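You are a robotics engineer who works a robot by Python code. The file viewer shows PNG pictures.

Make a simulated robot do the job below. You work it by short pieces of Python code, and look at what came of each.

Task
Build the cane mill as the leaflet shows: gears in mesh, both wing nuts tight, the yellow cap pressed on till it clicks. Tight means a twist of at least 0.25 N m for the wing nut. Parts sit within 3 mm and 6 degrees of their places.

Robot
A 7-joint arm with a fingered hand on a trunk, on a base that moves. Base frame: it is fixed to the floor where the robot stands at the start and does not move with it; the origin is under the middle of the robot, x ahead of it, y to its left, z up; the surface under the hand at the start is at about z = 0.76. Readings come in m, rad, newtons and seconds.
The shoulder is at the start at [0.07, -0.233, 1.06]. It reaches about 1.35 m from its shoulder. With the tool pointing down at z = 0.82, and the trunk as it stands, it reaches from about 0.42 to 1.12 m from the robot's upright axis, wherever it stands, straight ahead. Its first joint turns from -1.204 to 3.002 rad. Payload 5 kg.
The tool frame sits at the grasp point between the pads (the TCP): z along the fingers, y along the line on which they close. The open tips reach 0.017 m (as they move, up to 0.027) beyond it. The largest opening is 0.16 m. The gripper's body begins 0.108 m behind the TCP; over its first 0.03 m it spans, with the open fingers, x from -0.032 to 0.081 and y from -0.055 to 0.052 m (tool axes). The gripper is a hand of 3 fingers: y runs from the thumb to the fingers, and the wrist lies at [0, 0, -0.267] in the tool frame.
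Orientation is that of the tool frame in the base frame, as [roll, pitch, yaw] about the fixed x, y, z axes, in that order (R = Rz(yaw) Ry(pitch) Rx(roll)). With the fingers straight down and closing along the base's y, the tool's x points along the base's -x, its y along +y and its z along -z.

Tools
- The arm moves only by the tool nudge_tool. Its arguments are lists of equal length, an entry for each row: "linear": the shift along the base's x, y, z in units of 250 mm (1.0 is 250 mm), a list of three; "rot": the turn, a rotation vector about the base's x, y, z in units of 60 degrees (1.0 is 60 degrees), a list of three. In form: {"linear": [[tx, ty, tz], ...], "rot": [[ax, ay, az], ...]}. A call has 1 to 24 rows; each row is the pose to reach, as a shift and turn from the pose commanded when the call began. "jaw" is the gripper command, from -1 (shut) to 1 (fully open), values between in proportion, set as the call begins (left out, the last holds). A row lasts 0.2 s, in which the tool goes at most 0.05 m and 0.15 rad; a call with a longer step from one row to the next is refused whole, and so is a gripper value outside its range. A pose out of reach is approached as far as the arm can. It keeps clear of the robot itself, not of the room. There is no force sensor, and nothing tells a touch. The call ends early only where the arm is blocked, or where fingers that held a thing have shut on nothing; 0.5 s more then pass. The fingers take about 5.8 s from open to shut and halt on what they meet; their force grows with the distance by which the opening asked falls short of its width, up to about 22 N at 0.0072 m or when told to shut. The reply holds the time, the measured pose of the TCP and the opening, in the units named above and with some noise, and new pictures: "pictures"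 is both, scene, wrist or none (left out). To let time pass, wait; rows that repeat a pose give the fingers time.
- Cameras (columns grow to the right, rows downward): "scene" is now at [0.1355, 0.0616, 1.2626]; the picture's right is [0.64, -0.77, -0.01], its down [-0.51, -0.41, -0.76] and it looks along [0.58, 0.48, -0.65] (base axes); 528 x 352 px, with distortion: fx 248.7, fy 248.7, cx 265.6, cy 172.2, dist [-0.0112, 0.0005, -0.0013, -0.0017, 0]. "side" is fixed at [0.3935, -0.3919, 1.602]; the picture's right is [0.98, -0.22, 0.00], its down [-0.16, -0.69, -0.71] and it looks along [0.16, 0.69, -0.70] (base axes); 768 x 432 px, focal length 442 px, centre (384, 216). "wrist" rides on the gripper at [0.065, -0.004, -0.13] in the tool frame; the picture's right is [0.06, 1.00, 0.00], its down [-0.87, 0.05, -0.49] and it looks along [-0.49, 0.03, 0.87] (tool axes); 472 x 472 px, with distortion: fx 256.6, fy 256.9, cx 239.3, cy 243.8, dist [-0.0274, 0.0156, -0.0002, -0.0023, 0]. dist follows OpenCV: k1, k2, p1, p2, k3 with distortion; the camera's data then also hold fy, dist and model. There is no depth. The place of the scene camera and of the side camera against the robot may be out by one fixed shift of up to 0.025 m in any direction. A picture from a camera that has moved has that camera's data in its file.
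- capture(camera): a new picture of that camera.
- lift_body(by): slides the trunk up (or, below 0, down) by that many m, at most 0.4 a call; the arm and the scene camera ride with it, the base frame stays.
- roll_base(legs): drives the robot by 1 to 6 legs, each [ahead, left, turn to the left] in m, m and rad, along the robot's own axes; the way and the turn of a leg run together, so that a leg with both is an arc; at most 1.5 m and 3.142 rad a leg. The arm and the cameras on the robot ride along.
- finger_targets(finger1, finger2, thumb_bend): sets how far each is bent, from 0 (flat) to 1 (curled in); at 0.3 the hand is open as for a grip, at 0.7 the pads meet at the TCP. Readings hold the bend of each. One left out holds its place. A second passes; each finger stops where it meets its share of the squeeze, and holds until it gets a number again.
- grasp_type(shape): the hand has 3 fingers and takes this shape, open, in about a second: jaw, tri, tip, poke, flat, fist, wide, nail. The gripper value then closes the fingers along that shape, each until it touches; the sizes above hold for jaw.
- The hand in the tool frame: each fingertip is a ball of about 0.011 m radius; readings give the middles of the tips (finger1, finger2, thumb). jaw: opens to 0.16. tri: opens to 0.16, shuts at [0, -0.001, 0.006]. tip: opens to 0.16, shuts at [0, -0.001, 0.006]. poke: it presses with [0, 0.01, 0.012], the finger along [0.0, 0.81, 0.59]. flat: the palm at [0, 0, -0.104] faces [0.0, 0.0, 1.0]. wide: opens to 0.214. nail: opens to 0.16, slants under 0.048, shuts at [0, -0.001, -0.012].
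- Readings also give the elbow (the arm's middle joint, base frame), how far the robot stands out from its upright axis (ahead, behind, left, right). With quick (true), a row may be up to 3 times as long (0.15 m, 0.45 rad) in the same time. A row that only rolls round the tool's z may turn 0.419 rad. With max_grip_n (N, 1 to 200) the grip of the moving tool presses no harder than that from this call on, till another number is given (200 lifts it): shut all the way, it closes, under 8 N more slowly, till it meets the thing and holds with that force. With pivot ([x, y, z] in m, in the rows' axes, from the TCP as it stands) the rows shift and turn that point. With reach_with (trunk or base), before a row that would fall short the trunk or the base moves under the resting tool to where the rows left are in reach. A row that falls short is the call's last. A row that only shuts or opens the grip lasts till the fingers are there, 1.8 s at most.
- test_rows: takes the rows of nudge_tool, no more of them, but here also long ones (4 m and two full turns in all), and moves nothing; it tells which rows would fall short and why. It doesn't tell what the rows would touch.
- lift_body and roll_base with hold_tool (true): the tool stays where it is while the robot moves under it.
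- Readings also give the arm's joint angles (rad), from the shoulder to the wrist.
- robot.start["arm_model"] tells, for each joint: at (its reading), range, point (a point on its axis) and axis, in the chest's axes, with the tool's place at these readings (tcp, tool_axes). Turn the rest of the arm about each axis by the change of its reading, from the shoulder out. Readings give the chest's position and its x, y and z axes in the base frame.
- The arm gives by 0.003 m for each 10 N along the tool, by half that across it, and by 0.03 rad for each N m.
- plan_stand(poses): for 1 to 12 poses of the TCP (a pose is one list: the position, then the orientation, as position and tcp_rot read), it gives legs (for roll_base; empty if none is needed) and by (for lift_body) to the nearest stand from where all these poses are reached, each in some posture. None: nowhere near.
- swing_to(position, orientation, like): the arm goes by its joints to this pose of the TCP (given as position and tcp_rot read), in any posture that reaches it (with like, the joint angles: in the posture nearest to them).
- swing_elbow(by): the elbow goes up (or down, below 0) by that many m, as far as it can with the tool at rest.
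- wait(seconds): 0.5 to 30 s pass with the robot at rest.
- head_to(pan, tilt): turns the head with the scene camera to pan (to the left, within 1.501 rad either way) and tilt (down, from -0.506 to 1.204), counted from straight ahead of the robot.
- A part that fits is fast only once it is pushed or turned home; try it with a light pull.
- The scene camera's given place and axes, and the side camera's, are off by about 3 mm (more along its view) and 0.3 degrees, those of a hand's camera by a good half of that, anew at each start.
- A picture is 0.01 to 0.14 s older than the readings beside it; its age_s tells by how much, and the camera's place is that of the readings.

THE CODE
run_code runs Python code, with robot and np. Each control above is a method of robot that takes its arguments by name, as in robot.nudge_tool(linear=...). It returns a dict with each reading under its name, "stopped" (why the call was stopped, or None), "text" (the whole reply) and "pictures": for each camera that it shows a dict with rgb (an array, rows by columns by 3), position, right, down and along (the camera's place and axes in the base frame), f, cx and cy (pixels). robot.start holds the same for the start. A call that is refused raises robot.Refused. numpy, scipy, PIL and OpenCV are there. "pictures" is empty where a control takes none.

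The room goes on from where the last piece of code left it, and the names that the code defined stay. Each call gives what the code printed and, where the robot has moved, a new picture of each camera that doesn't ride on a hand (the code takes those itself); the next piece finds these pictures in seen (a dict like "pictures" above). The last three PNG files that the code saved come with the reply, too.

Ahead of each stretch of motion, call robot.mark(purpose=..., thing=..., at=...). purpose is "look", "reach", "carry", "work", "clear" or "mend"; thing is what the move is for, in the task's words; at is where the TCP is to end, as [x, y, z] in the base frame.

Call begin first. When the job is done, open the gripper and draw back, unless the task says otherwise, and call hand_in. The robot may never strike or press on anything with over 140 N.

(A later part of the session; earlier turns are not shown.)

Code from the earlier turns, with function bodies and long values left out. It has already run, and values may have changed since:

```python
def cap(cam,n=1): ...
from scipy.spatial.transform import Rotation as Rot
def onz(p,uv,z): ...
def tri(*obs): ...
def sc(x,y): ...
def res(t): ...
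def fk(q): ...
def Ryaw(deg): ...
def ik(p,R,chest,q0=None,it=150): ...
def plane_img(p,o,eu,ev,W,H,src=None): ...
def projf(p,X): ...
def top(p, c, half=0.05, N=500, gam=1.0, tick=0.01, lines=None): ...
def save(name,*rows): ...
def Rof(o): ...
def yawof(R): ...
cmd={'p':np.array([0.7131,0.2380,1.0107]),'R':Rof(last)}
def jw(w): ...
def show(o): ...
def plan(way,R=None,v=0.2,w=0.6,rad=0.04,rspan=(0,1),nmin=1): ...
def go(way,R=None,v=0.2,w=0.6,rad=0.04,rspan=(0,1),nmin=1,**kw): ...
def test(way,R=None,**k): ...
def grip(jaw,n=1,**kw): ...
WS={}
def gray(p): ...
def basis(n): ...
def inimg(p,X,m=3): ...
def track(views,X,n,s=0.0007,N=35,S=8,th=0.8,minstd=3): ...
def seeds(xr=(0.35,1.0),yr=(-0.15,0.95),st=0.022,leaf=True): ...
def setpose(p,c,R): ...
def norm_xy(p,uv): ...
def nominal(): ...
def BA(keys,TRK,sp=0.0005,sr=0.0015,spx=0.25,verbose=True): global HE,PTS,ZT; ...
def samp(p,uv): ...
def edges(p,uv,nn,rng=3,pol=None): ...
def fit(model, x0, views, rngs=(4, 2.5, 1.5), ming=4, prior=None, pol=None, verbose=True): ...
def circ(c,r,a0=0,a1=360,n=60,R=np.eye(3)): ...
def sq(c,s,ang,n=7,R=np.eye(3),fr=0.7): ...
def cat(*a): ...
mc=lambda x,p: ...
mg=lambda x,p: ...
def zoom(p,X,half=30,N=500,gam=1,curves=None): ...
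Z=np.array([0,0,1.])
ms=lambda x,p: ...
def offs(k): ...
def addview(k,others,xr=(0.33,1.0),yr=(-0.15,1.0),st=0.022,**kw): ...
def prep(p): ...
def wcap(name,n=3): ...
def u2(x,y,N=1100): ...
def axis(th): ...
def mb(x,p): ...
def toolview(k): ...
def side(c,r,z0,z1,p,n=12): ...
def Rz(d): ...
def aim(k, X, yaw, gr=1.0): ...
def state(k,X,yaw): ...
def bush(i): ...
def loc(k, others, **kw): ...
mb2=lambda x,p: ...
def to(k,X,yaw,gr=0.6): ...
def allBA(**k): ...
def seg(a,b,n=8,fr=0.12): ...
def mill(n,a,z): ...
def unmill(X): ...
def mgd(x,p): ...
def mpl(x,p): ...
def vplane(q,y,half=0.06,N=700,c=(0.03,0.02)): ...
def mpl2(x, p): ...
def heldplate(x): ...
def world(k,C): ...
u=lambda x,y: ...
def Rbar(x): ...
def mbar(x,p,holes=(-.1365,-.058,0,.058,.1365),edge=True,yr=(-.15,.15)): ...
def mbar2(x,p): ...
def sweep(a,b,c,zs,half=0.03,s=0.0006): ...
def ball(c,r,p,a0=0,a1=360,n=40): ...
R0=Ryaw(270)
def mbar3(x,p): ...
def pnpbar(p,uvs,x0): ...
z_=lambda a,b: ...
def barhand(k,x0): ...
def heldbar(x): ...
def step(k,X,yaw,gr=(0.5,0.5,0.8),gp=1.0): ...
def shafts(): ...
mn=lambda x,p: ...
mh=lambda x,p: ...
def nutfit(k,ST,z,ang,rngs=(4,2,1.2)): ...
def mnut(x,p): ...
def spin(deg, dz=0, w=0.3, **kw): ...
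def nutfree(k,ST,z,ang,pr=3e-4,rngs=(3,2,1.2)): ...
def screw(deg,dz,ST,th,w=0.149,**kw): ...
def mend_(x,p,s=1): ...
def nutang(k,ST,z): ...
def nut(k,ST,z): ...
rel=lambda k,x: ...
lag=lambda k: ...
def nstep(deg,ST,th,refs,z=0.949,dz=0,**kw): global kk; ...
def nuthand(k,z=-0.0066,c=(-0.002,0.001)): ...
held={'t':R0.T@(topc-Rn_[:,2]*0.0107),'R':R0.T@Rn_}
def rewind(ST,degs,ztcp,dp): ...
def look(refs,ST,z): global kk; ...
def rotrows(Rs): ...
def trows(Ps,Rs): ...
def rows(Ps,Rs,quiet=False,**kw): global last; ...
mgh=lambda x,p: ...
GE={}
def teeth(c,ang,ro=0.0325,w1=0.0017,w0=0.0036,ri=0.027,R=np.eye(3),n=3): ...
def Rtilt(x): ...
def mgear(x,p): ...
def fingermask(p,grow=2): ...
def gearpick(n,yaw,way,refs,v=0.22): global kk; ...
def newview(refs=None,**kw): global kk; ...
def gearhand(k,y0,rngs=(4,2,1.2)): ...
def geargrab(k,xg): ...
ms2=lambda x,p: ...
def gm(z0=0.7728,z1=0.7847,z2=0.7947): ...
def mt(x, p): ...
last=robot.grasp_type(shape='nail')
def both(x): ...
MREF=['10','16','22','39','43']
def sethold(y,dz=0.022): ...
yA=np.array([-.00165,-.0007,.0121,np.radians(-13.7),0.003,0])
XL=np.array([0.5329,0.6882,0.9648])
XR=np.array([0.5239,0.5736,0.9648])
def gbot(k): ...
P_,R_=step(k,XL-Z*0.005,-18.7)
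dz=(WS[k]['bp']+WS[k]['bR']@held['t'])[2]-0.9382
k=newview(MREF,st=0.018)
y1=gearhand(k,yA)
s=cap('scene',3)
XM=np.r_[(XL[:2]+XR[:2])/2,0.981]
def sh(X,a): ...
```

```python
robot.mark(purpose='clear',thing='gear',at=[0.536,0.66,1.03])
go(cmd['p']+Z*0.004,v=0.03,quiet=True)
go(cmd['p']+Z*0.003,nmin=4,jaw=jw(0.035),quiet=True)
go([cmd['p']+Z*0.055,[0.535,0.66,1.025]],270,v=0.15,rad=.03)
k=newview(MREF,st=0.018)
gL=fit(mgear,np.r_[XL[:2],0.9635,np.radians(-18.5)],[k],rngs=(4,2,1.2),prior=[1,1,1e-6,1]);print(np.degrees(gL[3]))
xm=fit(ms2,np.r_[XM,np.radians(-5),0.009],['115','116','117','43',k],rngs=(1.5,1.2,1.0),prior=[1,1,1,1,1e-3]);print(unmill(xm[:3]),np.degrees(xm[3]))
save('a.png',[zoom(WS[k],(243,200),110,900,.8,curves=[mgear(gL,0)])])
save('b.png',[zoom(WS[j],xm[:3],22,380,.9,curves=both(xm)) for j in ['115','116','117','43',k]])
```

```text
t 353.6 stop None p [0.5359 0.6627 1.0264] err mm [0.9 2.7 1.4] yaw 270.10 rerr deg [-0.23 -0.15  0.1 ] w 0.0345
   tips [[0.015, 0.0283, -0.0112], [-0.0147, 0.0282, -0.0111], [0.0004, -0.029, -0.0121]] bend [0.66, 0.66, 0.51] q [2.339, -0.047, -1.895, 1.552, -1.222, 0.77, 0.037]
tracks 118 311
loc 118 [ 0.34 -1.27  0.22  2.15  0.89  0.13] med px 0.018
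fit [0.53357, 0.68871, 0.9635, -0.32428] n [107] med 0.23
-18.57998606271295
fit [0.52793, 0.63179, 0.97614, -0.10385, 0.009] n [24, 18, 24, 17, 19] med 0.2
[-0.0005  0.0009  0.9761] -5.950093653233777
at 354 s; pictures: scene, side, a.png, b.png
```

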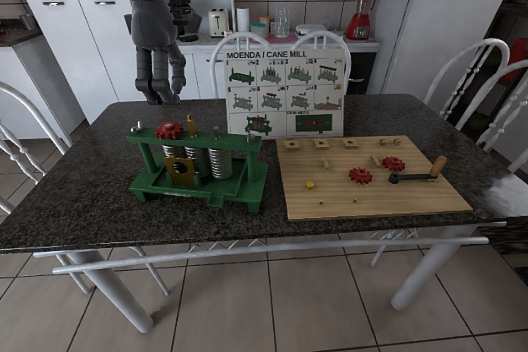

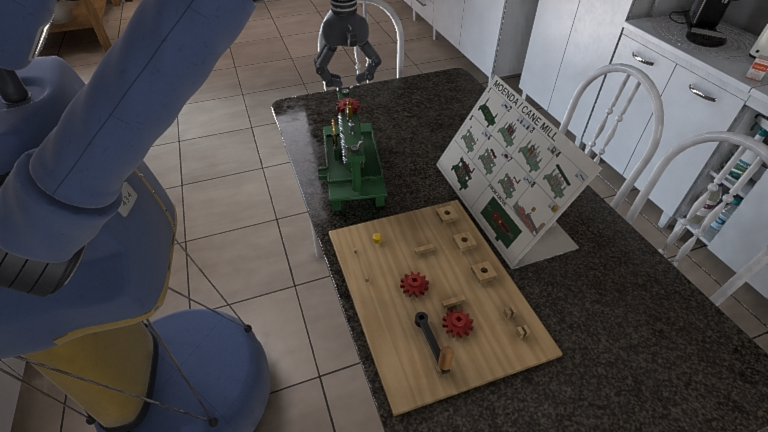

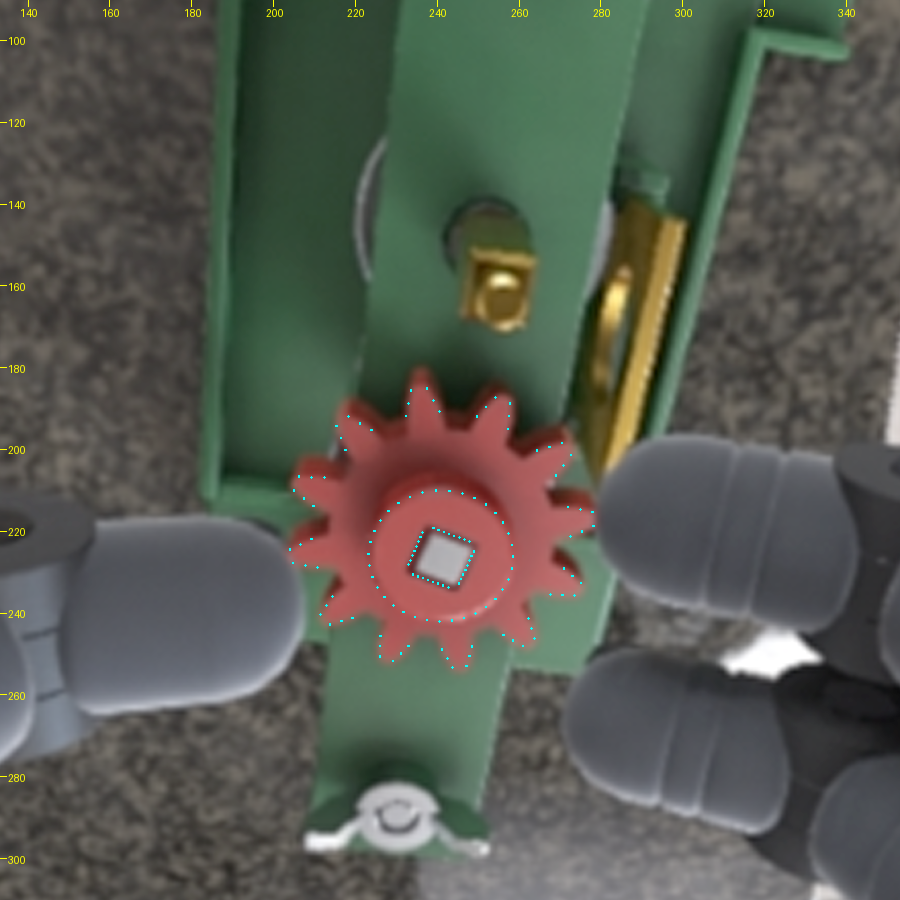

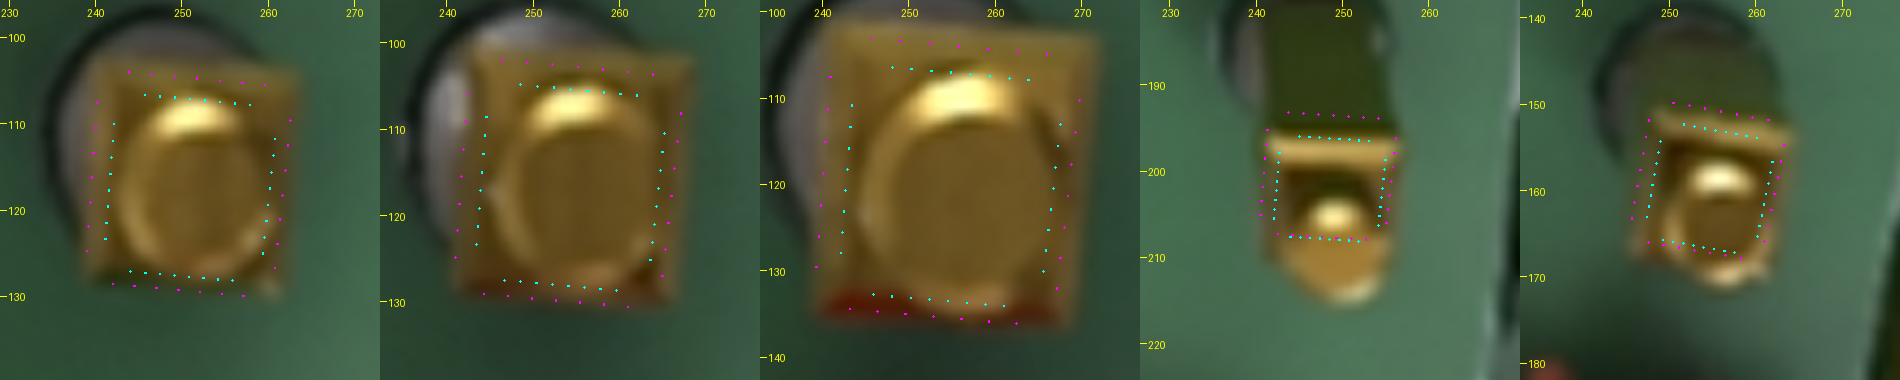

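```python
xm=fit(ms2,np.r_[XM[:2]+[0,.0005],.979,np.radians(-5.5),0.011],['115','116','117','43',k],rngs=(1.5,1.2,1.0),prior=[1,1,1,1,1e-3]);print(unmill(xm[:3]),np.degrees(xm[3]))
save('b.png',[zoom(WS[j],xm[:3],22,380,.9,curves=[ms2(xm,0),sq(xm[:3]+Z*.003,.009,xm[3])]) for j in ['115','116','117','43',k]])
def gearhover(n,yaw,way,refs):
    g=GE[n];robot.mark(purpose='reach',thing='gear',at=[g[0],g[1],0.7825])
    P_=np.r_[g[:2],0.808]-Ryaw(yaw)@[0,0.0016,0]-[0,0.0005,0]
    go(way+[P_+Z*.05,P_],Rot.from_rotvec([-.002,0,0]).as_matrix()@Ryaw(yaw),v=0.21,rad=0.07,rspan=(.1,.9))
    k=newview(refs,st=0.018);x=fit(mgear,np.r_[g[:2],0.7947,g[3]],[k],rngs=(4,2,1.2),prior=[1,1,1e-6,1]);print('gear',x[:2]-g[:2],np.degrees(x[3]),WS[k]['bp'])
    save('a.png',[zoom(WS[k],(243,215),150,900,.8,curves=[mgear(x,0)])]);return k,x
BREF2=['2','3','6','11','17','23','33','44']
k,xg=gearhover('B',280,[[0.56,0.45,1.02]],BREF2)
```

```text
fit [0.52813, 0.63102, 0.98152, -0.07973, 0.01112] n [27, 31, 28, 23, 24] med 0.15
[-0.0002  0.0002  0.9815] -4.567992146925245
t 357.4 stop None p [0.5911 0.1848 0.809 ] err mm [-0.5 -0.   1. ] yaw 280.07 rerr deg [0.14 0.21 0.07] w 0.0345
   tips [[0.015, 0.0283, -0.0112], [-0.0147, 0.0282, -0.0111], [0.0004, -0.029, -0.0121]] bend [0.66, 0.66, 0.51] q [2.201, 0.66, -2.239, 1.951, -1.162, 0.356, -0.548]
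tracks 119 16
loc 119 [ 0.07 -0.03 -0.19 -0.47 -0.42  0.06] med px 0.034
fit [0.5899, 0.18454, 0.7947, -0.07733] n [109] med 0.17
gear [-0.0001 -0.0005] -4.43094589689198 [0.5913 0.1851 0.8086]
at 357 s; pictures: scene, side, b.png, a.png
```

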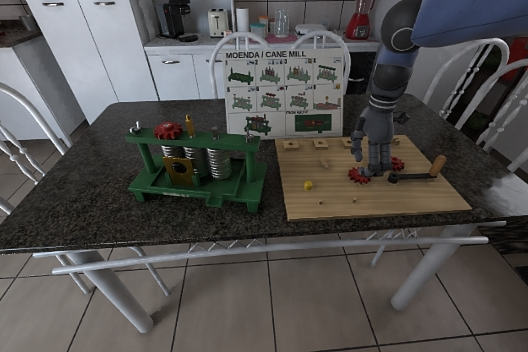

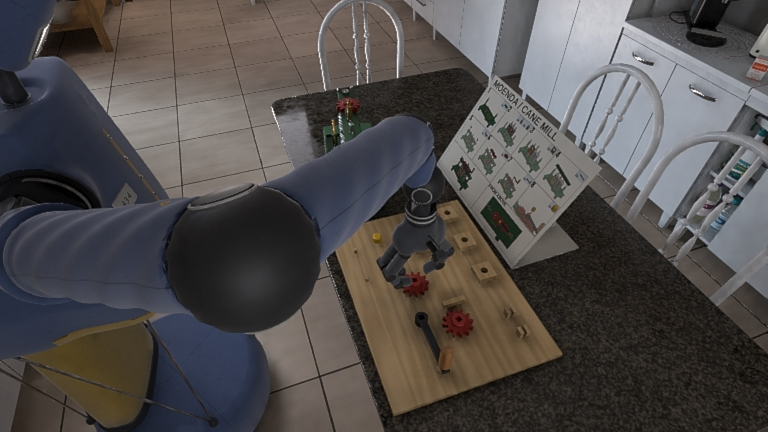

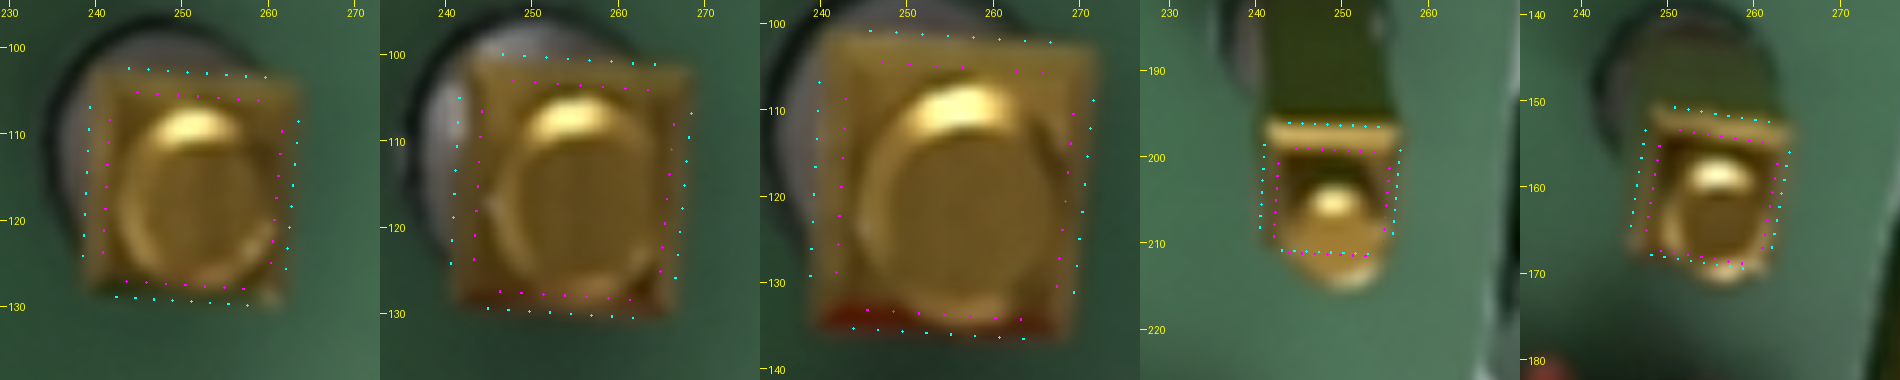

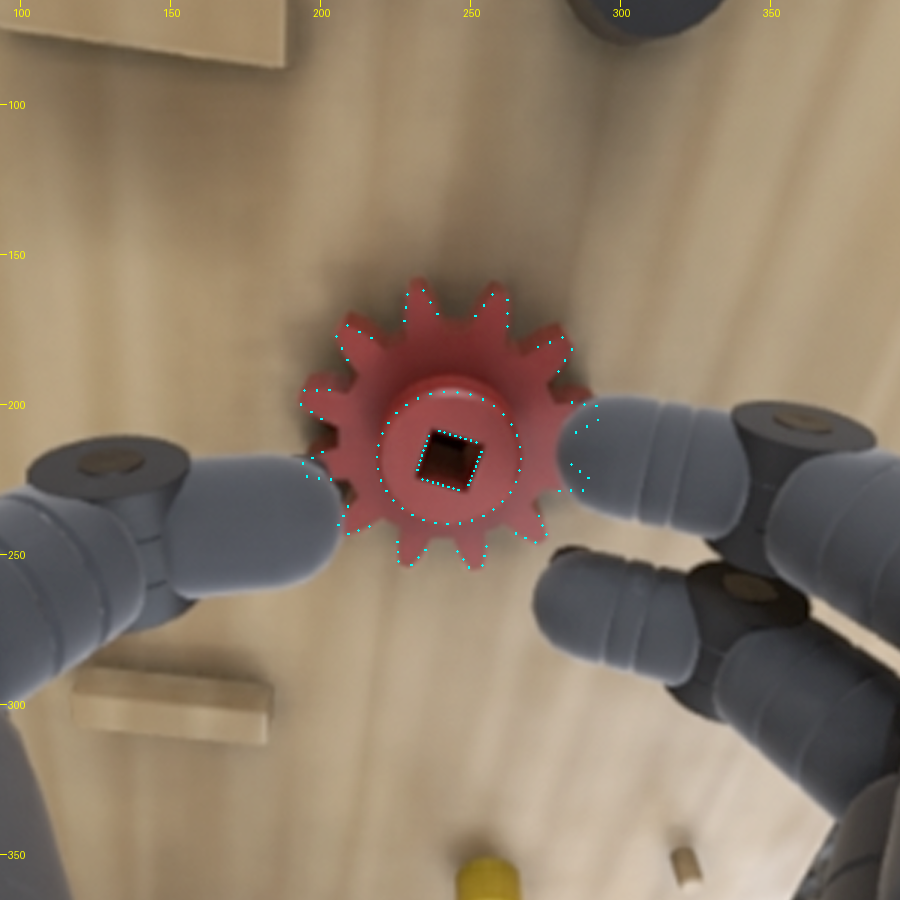

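```python
def gearnail(k,xg,refs):
    p=WS[k];dp,_=offs(k)
    go(np.r_[xg[:2],0.7823]-p['bR']@[0.0,0.0016,0]-dp,v=0.045,quiet=True)
    grip(-1,n=2,max_grip_n=6)
    go(cmd['p']-Z*0.002,v=0.006,max_grip_n=12,jaw=-1)
    k1=newview(refs,st=0.018);print(WS[k1].get('bp'))
    y=gearhand(k1,[-0.0016,0,0.0123,xg[3]+np.radians(270-yawof(p['bR'])),0,0],rngs=(5,3,2,1.2))
    print([np.linalg.norm((R0@t-y[:3])[:2]) for t in WS[k1]['tips']]);return k1,y
k1,y=gearnail(k,xg,BREF2)
if last['grip_width']<0.022 and last['position'][2]<0.7835:
    robot.mark(purpose='carry',thing='gear',at=[0.530,0.631,0.9515])
    go(cmd['p']+Z*0.016,v=0.025)
    k=newview();y1=gearhand(k,y)
    save('a.png',[zoom(toolview(j),(243,225),70,700,.8,curves=[mgear(y,0)]) for j in(k1,k)])
else: save('a.png',[zoom(toolview(k1),(243,225),70,700,.8,curves=[mgear(y,0)])])
```

```text
t 360.3 stop None p [0.5927 0.1856 0.7815] err mm [ 1.   1.1 -0.2] yaw 280.07 rerr deg [0.16 0.1  0.07] w 0.0212
   tips [[0.0151, 0.0202, -0.0119], [-0.0152, 0.0191, -0.0119], [-0.0002, -0.0239, -0.0142]] bend [0.71, 0.71, 0.55] q [2.131, 0.677, -2.194, 1.95, -1.187, 0.304, -0.553]
t 361.3 stop None p [0.5928 0.1857 0.7828] err mm [1.1 1.2 3.1] yaw 280.07 rerr deg [0.25 0.23 0.07] w 0.0203
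   tips [[0.0151, 0.0202, -0.0119], [-0.0152, 0.0191, -0.0119], [0.0002, -0.0229, -0.0129]] bend [0.71, 0.71, 0.55] q [2.129, 0.679, -2.194, 1.948, -1.185, 0.304, -0.553]
tracks 120 1
too few
[0.5923 0.1862 0.7826]
120 gear in hand [-1.28 -0.34 12.32] [-14.38   0.11  -0.11]
[np.float64(0.023993271364646396), np.float64(0.023639990973510834), np.float64(0.024185030949191992)]
t 362.9 stop None p [0.5935 0.1863 0.7964] err mm [1.8 1.8 0.7] yaw 280.07 rerr deg [0.16 0.1  0.07] w 0.0188
   tips [[0.0151, 0.0202, -0.0119], [-0.015, 0.0196, -0.0108], [-0.0001, -0.0231, -0.0129]] bend [0.71, 0.71, 0.55] q [2.147, 0.681, -2.183, 1.948, -1.203, 0.321, -0.557]
121 gear in hand [-1.59 -0.89 12.33] [-13.46   0.32  -0.25]
at 363 s; pictures: scene, side, a.png
```

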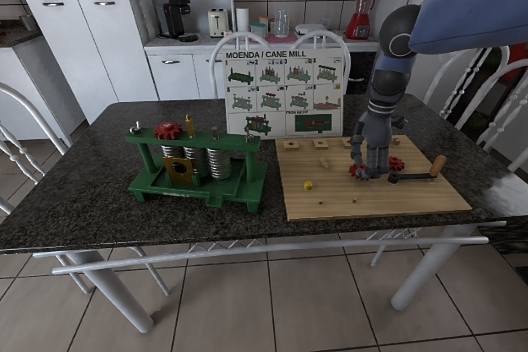

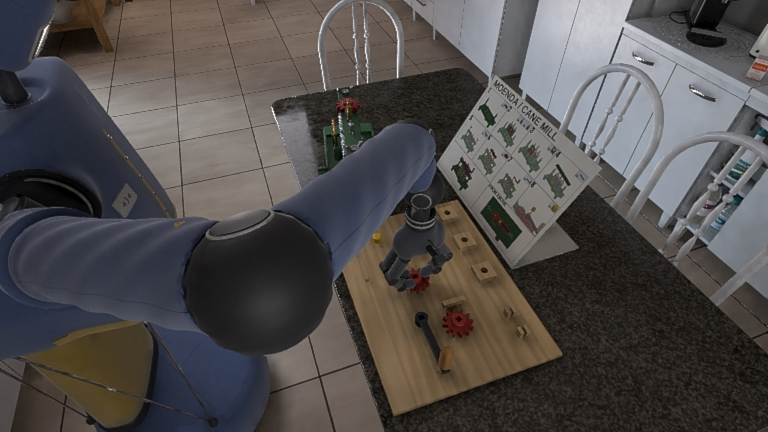

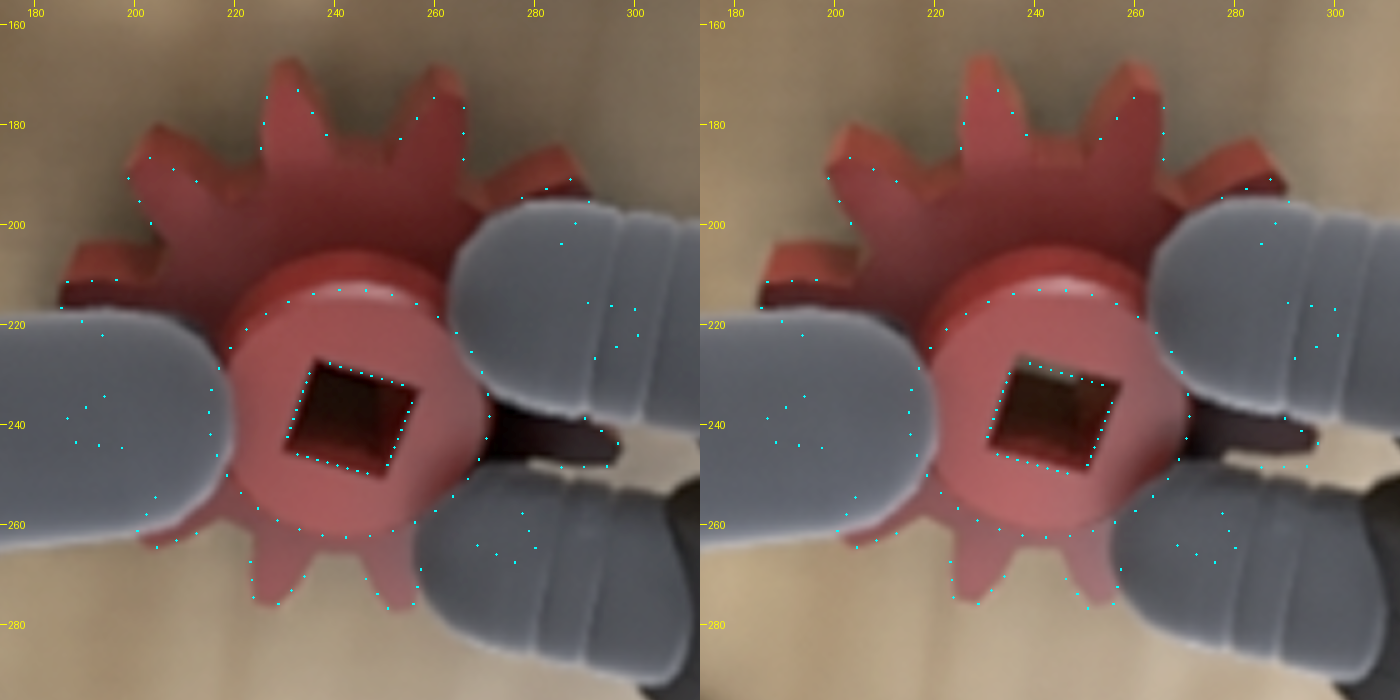

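```python
yB=np.array([-.0016,-.0007,.0120,np.radians(-13.5),0.003,0]);sethold(yB)
XM=np.array([0.5284,0.6311,0.9925])
Rt=Ryaw(270-5.0+13.5);P_=XM+Z*0.007-Rt@held['t']-[0,0.0008,0.0005]
go([cmd['p']+[0,0.015,0.11],[0.56,0.38,1.03],P_+[0.005,-0.05,0.03],P_+Z*0.022,P_],Rt,v=0.2,rad=0.07)
k=newview(MREF,st=0.018);y1=gearhand(k,yB);state(k,XM,-5)
save('a.png',[zoom(WS[k],(236,236),236,900,.8,curves=[shafts(),sq(XR,.009,np.radians(11.6))]),zoom(toolview(k),(243,225),65,900,.8,curves=[mgear(y1,0)])])
```

```text
t 367.2 stop None p [0.5313 0.6329 1.009 ] err mm [1.4 1.7 0. ] yaw 278.64 rerr deg [-0.13  0.07  0.14] w 0.0187
   tips [[0.0151, 0.0202, -0.0119], [-0.015, 0.0196, -0.0108], [-0.0001, -0.0231, -0.0129]] bend [0.71, 0.71, 0.55] q [2.335, 0.003, -1.906, 1.632, -1.19, 0.74, -0.08]
tracks 122 291
loc 122 [-0.22 -0.38  0.49 -0.92  0.9  -1.16] med px 0.024
122 gear in hand [-1.37 -0.81 12.01] [-13.03   0.32  -0.03]
held - target mm [ 0.66 -0.14  7.7 ] deg [-0.07  0.13  0.06]
at 367 s; pictures: scene, side, a.png
```

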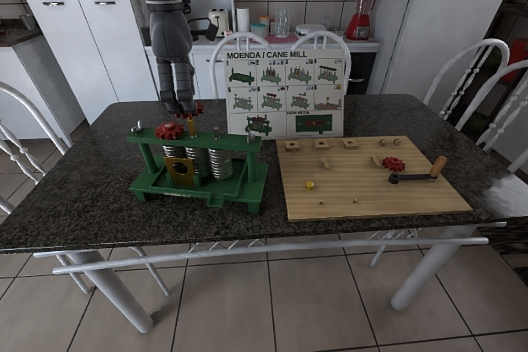

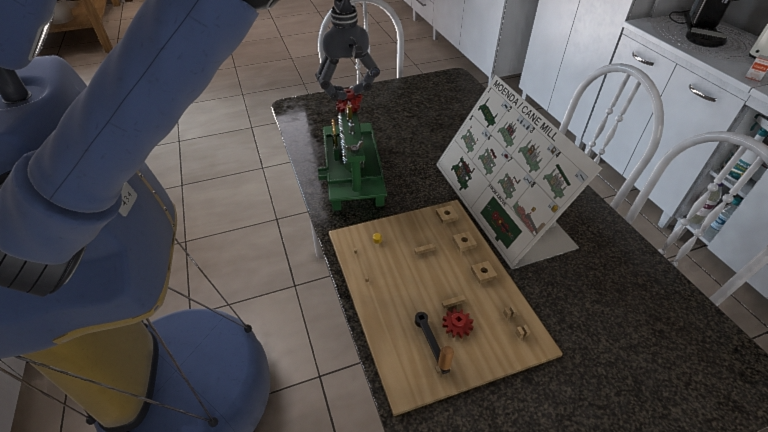

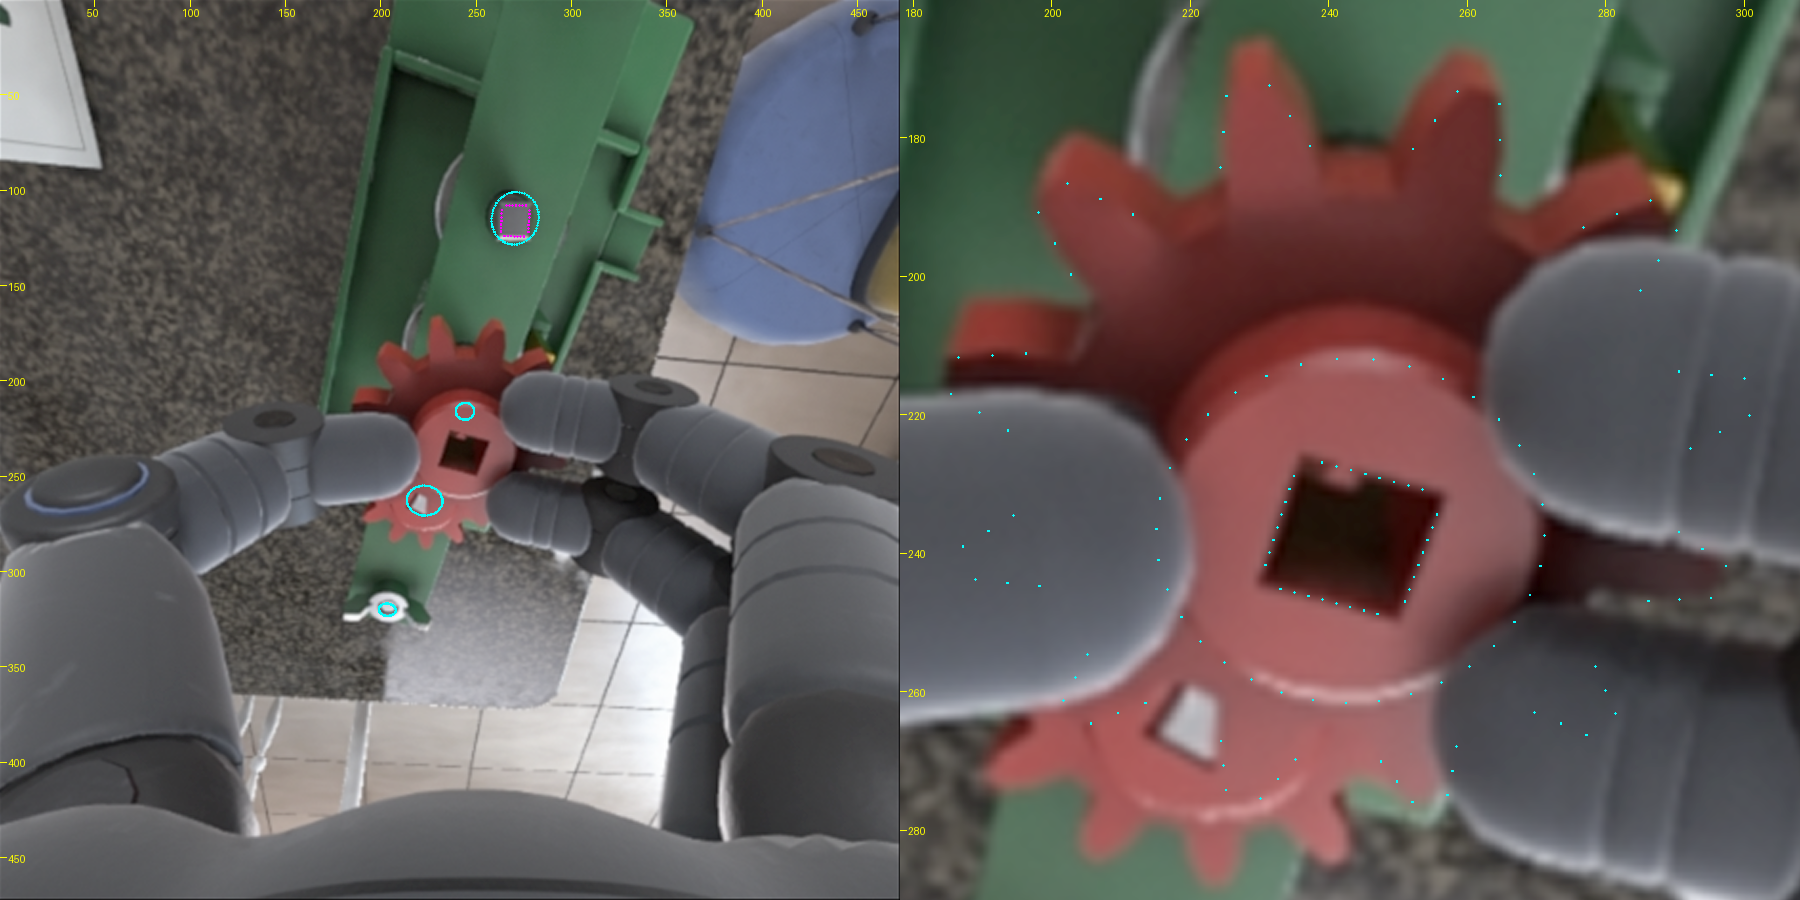

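```python
P_,R_=step(k,np.r_[XM[:2]-[0.0003,0],0.977],-5.5)
go([P_+Z*0.016,P_],R_,v=0.025)
k=newview(MREF,st=0.018);y1=gearhand(k,yB);e,r_=state(k,np.r_[XM[:2],0.977],-5.5)
ims=[zoom(toolview(k),(243,240),70,700,.8,curves=[mgear(y1,0)])]
if e[2]<0.0015:
    P_,R_=step(k,np.r_[XM[:2],0.950],-5.5,gp=0.5)
    go(P_,R_,v=0.03)
    k=newview(MREF,st=0.018);y1=gearhand(k,yB);e,r_=state(k,np.r_[XM[:2],0.950],-5.5)
    ims.append(zoom(toolview(k),(243,240),70,700,.8,curves=[mgear(y1,0)]))
save('a.png',ims)
```

```text
held - target mm [ 0.96 -0.14 23.2 ] deg [-0.07  0.13  0.56]
t 368.6 stop None p [0.5276 0.6329 0.9872] err mm [-1.3  1.6  1.4] yaw 278.18 rerr deg [-0.3   0.29  0.13] w 0.0187
   tips [[0.0151, 0.0202, -0.0119], [-0.015, 0.0196, -0.0108], [-0.0001, -0.0231, -0.0129]] bend [0.71, 0.71, 0.55] q [2.306, 0.005, -1.904, 1.655, -1.18, 0.703, -0.049]
tracks 123 273
loc 123 [ 0.63 -0.28  0.19 -0.09 -0.8  -0.91] med px 0.022
123 gear in hand [-1.38 -0.84 12.01] [-13.06   0.18  -0.04]
held - target mm [-1.26  0.24 -0.27] deg [-0.07  0.23  0.08]
held - target mm [-1.26  0.24 26.73] deg [-0.07  0.23  0.08]
t 370.3 stop None p [0.5285 0.6313 0.9603] err mm [-1.   0.1  1.2] yaw 278.07 rerr deg [-0.09 -0.04  0.08] w 0.0186
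   tips [[0.0151, 0.0202, -0.0119], [-0.015, 0.0196, -0.0108], [-0.0001, -0.0231, -0.0129]] bend [0.71, 0.71, 0.55] q [2.278, 0.007, -1.915, 1.681, -1.155, 0.658, -0.023]
tracks 124 242
loc 124 [ 0.5  -0.43  0.2  -0.9  -0.53  0.16] med px 0.026
124 gear in hand [-0.89 -1.22 12.01] [-14.     0.32  -0.06]
held - target mm [-0.6  -0.36 -0.28] deg [ 0.03 -0.19  0.1 ]
at 370 s; pictures: scene, side, a.png
```

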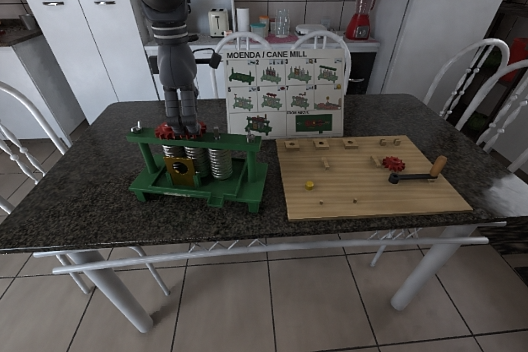

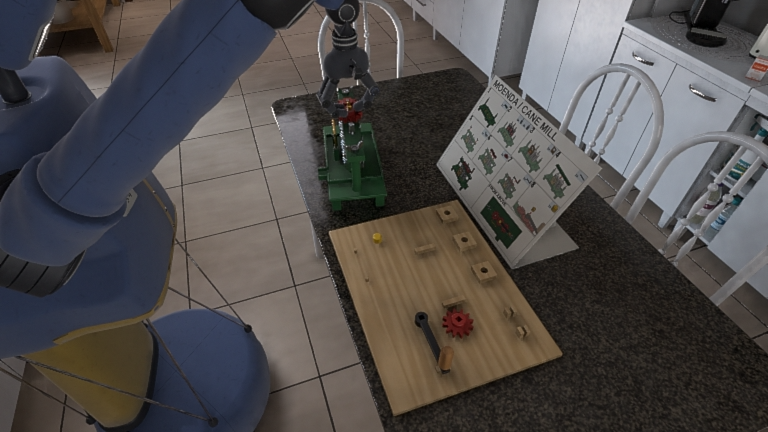

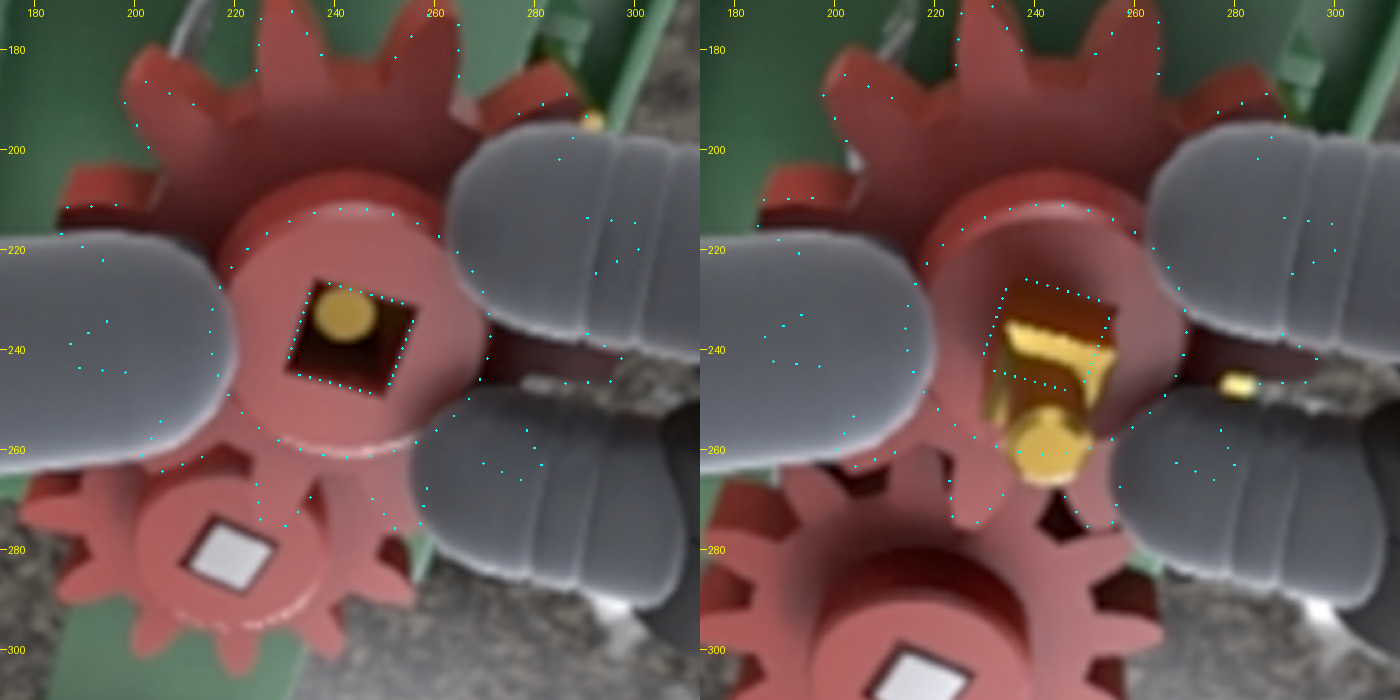

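```python
go(cmd['p']-Z*(0.9497-0.9390),v=0.02)
k=newview(MREF,st=0.018);y1=gearhand(k,yB);e,r_=state(k,np.r_[XM[:2],0.9417],-5.5)
s=cap('scene',3)
save('a.png',[zoom(toolview(k),(243,250),80,700,.8,curves=[mgear(y1,0)]),zoom(s,(185,130),35,700,.7)])
```

```text
t 371.2 stop None p [0.5278 0.631  0.9525] err mm [-1.7 -0.2  4.1] yaw 278.07 rerr deg [-0.09 -0.04  0.08] w 0.0192
   tips [[0.0151, 0.0202, -0.0119], [-0.0153, 0.0198, -0.012], [-0.0001, -0.0231, -0.0129]] bend [0.71, 0.71, 0.55] q [2.267, 0.007, -1.916, 1.684, -1.15, 0.646, -0.017]
tracks 125 230
loc 125 [ 0.63  0.46 -0.14 -0.52  0.67  0.28] med px 0.029
125 gear in hand [-0.8  -0.81 12.01] [-13.99   0.32   0.11]
held - target mm [-0.85 -0.18  0.28] deg [ 0.08 -0.19  0.1 ]
at 371 s; pictures: scene, side, a.png
```

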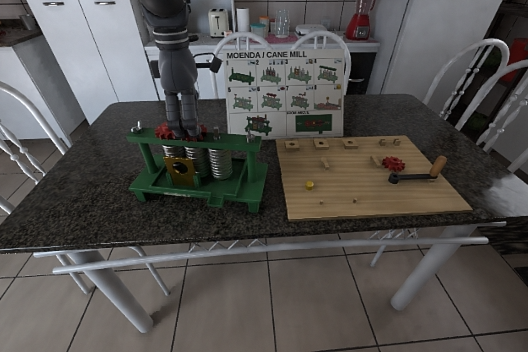

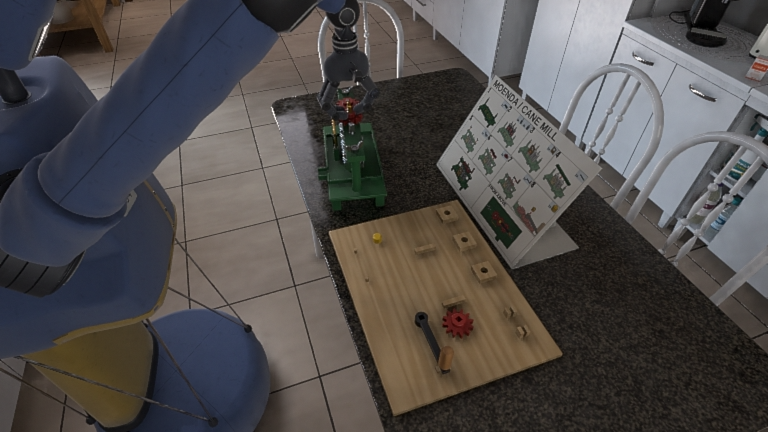

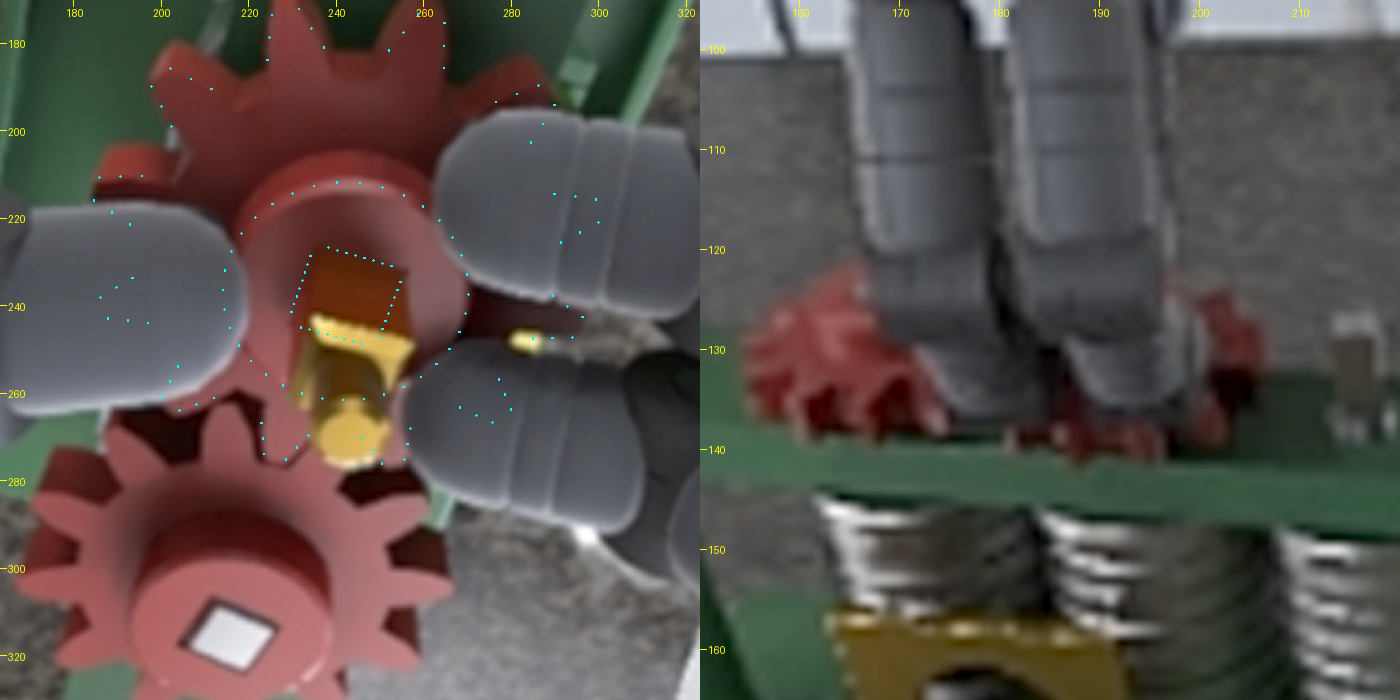

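```python
robot.mark(purpose='clear',thing='gear',at=[0.533,0.61,1.025])
go(cmd['p']+Z*0.003,v=0.03,quiet=True)
go(cmd['p']+Z*0.003,nmin=4,jaw=jw(0.035),quiet=True)
go([cmd['p']+Z*0.065,[0.533,0.61,1.025]],275,v=0.15,rad=.02,rspan=(.5,1))
k=newview(MREF,st=0.018)
gL=fit(mt,np.r_[XL[:2],0.9535,np.radians(-18.5),.0036,.0021],[k],rngs=(3,2,1.2),prior=[1,1,1e-6,1,1e-4,1e-4]);print(np.degrees(gL[3]))
gM=fit(mt,np.r_[XM[:2],0.9535,np.radians(-5.5),.0036,.0021],[k],rngs=(3,2,1.2),prior=[1,1,1e-6,1,1e-4,1e-4]);print(np.degrees(gM[3]))
xr=fit(ms2,np.r_[XR,np.radians(11.6),0.009],['122','123','124','125',k],rngs=(1.5,1.2,1.0),prior=[1,1,1e-5,1,1e-3]);print(unmill(xr[:3]),np.degrees(xr[3]))
q=toolview('119');q2=dict(q);q2['position']=q['position']+R0@[0.030,0,0]
X_,e_=tri((q,(361,206)),(q2,(339,260)));print('distal joint',R0.T@X_,e_)
save('a.png',[zoom(WS[k],(243,200),110,900,.8,curves=[mt(gL,0),mt(gM,0),ms2(xr,0)]),zoom(WS['79'],(236,236),236,900,.7)])
```

```text
t 375.0 stop None p [0.5337 0.611  1.0269] err mm [0.7 1.  1.9] yaw 275.26 rerr deg [ 0.29 -0.07  0.26] w 0.0331
   tips [[0.015, 0.0275, -0.0121], [-0.0151, 0.0286, -0.011], [0.0001, -0.03, -0.0124]] bend [0.66, 0.66, 0.51] q [2.353, 0.042, -1.908, 1.648, -1.201, 0.75, -0.045]
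tracks 126 339
loc 126 [ 0.22 -0.28 -0.28 -0.04 -0.05  0.4 ] med px 0.018
fit [0.53341, 0.6887, 0.9535, -0.32694, 0.00362, 0.00212] n [85] med 0.17
-18.732347079222226
fit [0.52846, 0.63136, 0.9535, -0.09827, 0.00361, 0.00211] n [81] med 0.16
-5.630734087541609
fit [0.52381, 0.57373, 0.9648, 0.1977, 0.00866] n [23, 32, 31, 31, 19] med 0.11
[ 0.0001 -0.0573  0.9648] 11.327309202341821
distal joint [ 0.0262  0.0516 -0.0219] [0.0012, 0.0012]
at 375 s; pictures: scene, side, a.png
```

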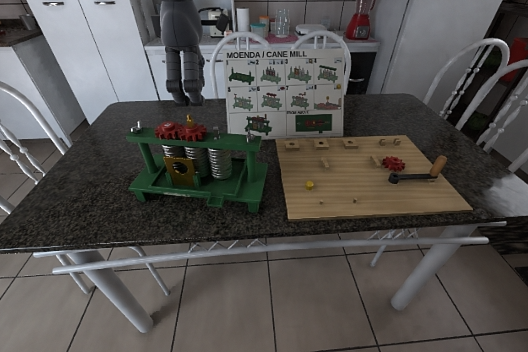

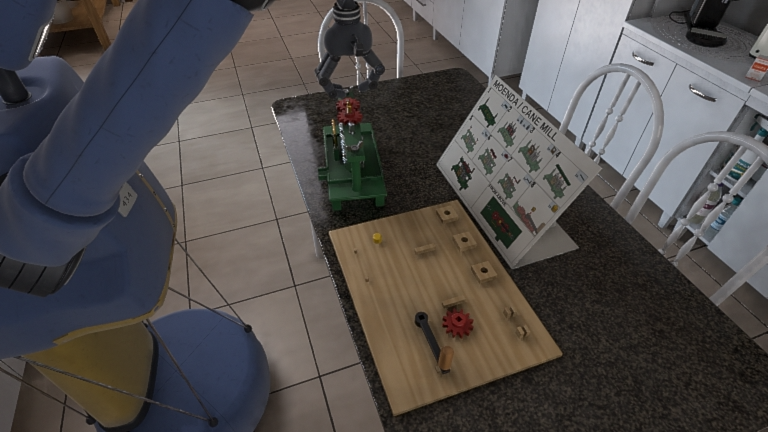

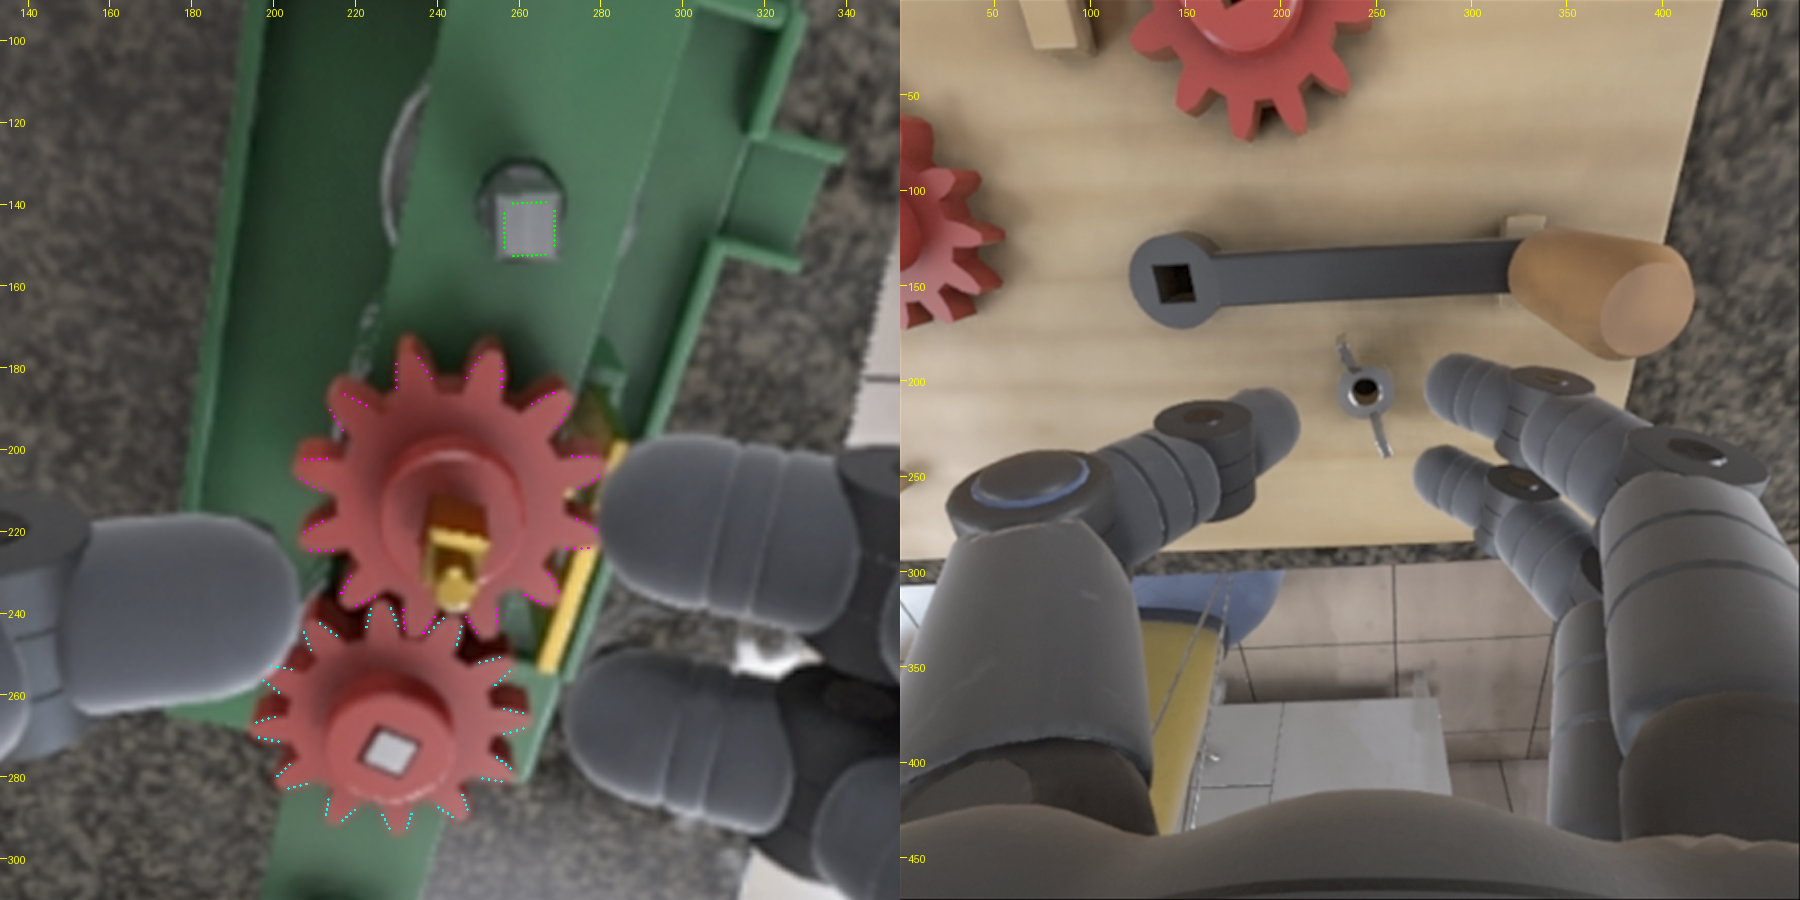

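```python
BREF3=['1','11','17','23','78','79','33','44']
k,xg=gearhover('C',280,[[0.57,0.42,1.02],[0.645,0.13,0.92]],BREF3)
save('b.png',[zoom(WS[k],(236,236),236,900,.7)])
```

```text
t 379.3 stop None p [0.6528 0.0681 0.8082] err mm [-0.  -0.3  0.2] yaw 279.90 rerr deg [ 0.21  0.11 -0.1 ] w 0.0331
   tips [[0.015, 0.0275, -0.0121], [-0.0151, 0.0286, -0.011], [0.0001, -0.03, -0.0124]] bend [0.66, 0.66, 0.51] q [2.19, 0.745, -2.3, 1.758, -1.215, 0.379, -0.831]
tracks 127 0
too few
fit [0.65172, 0.06872, 0.7947, 0.4363] n [111] med 0.2
gear [0.0004 0.0001] 24.998022301983806 [0.6532 0.0686 0.8082]
at 379 s; pictures: scene, side, a.png, b.png
```

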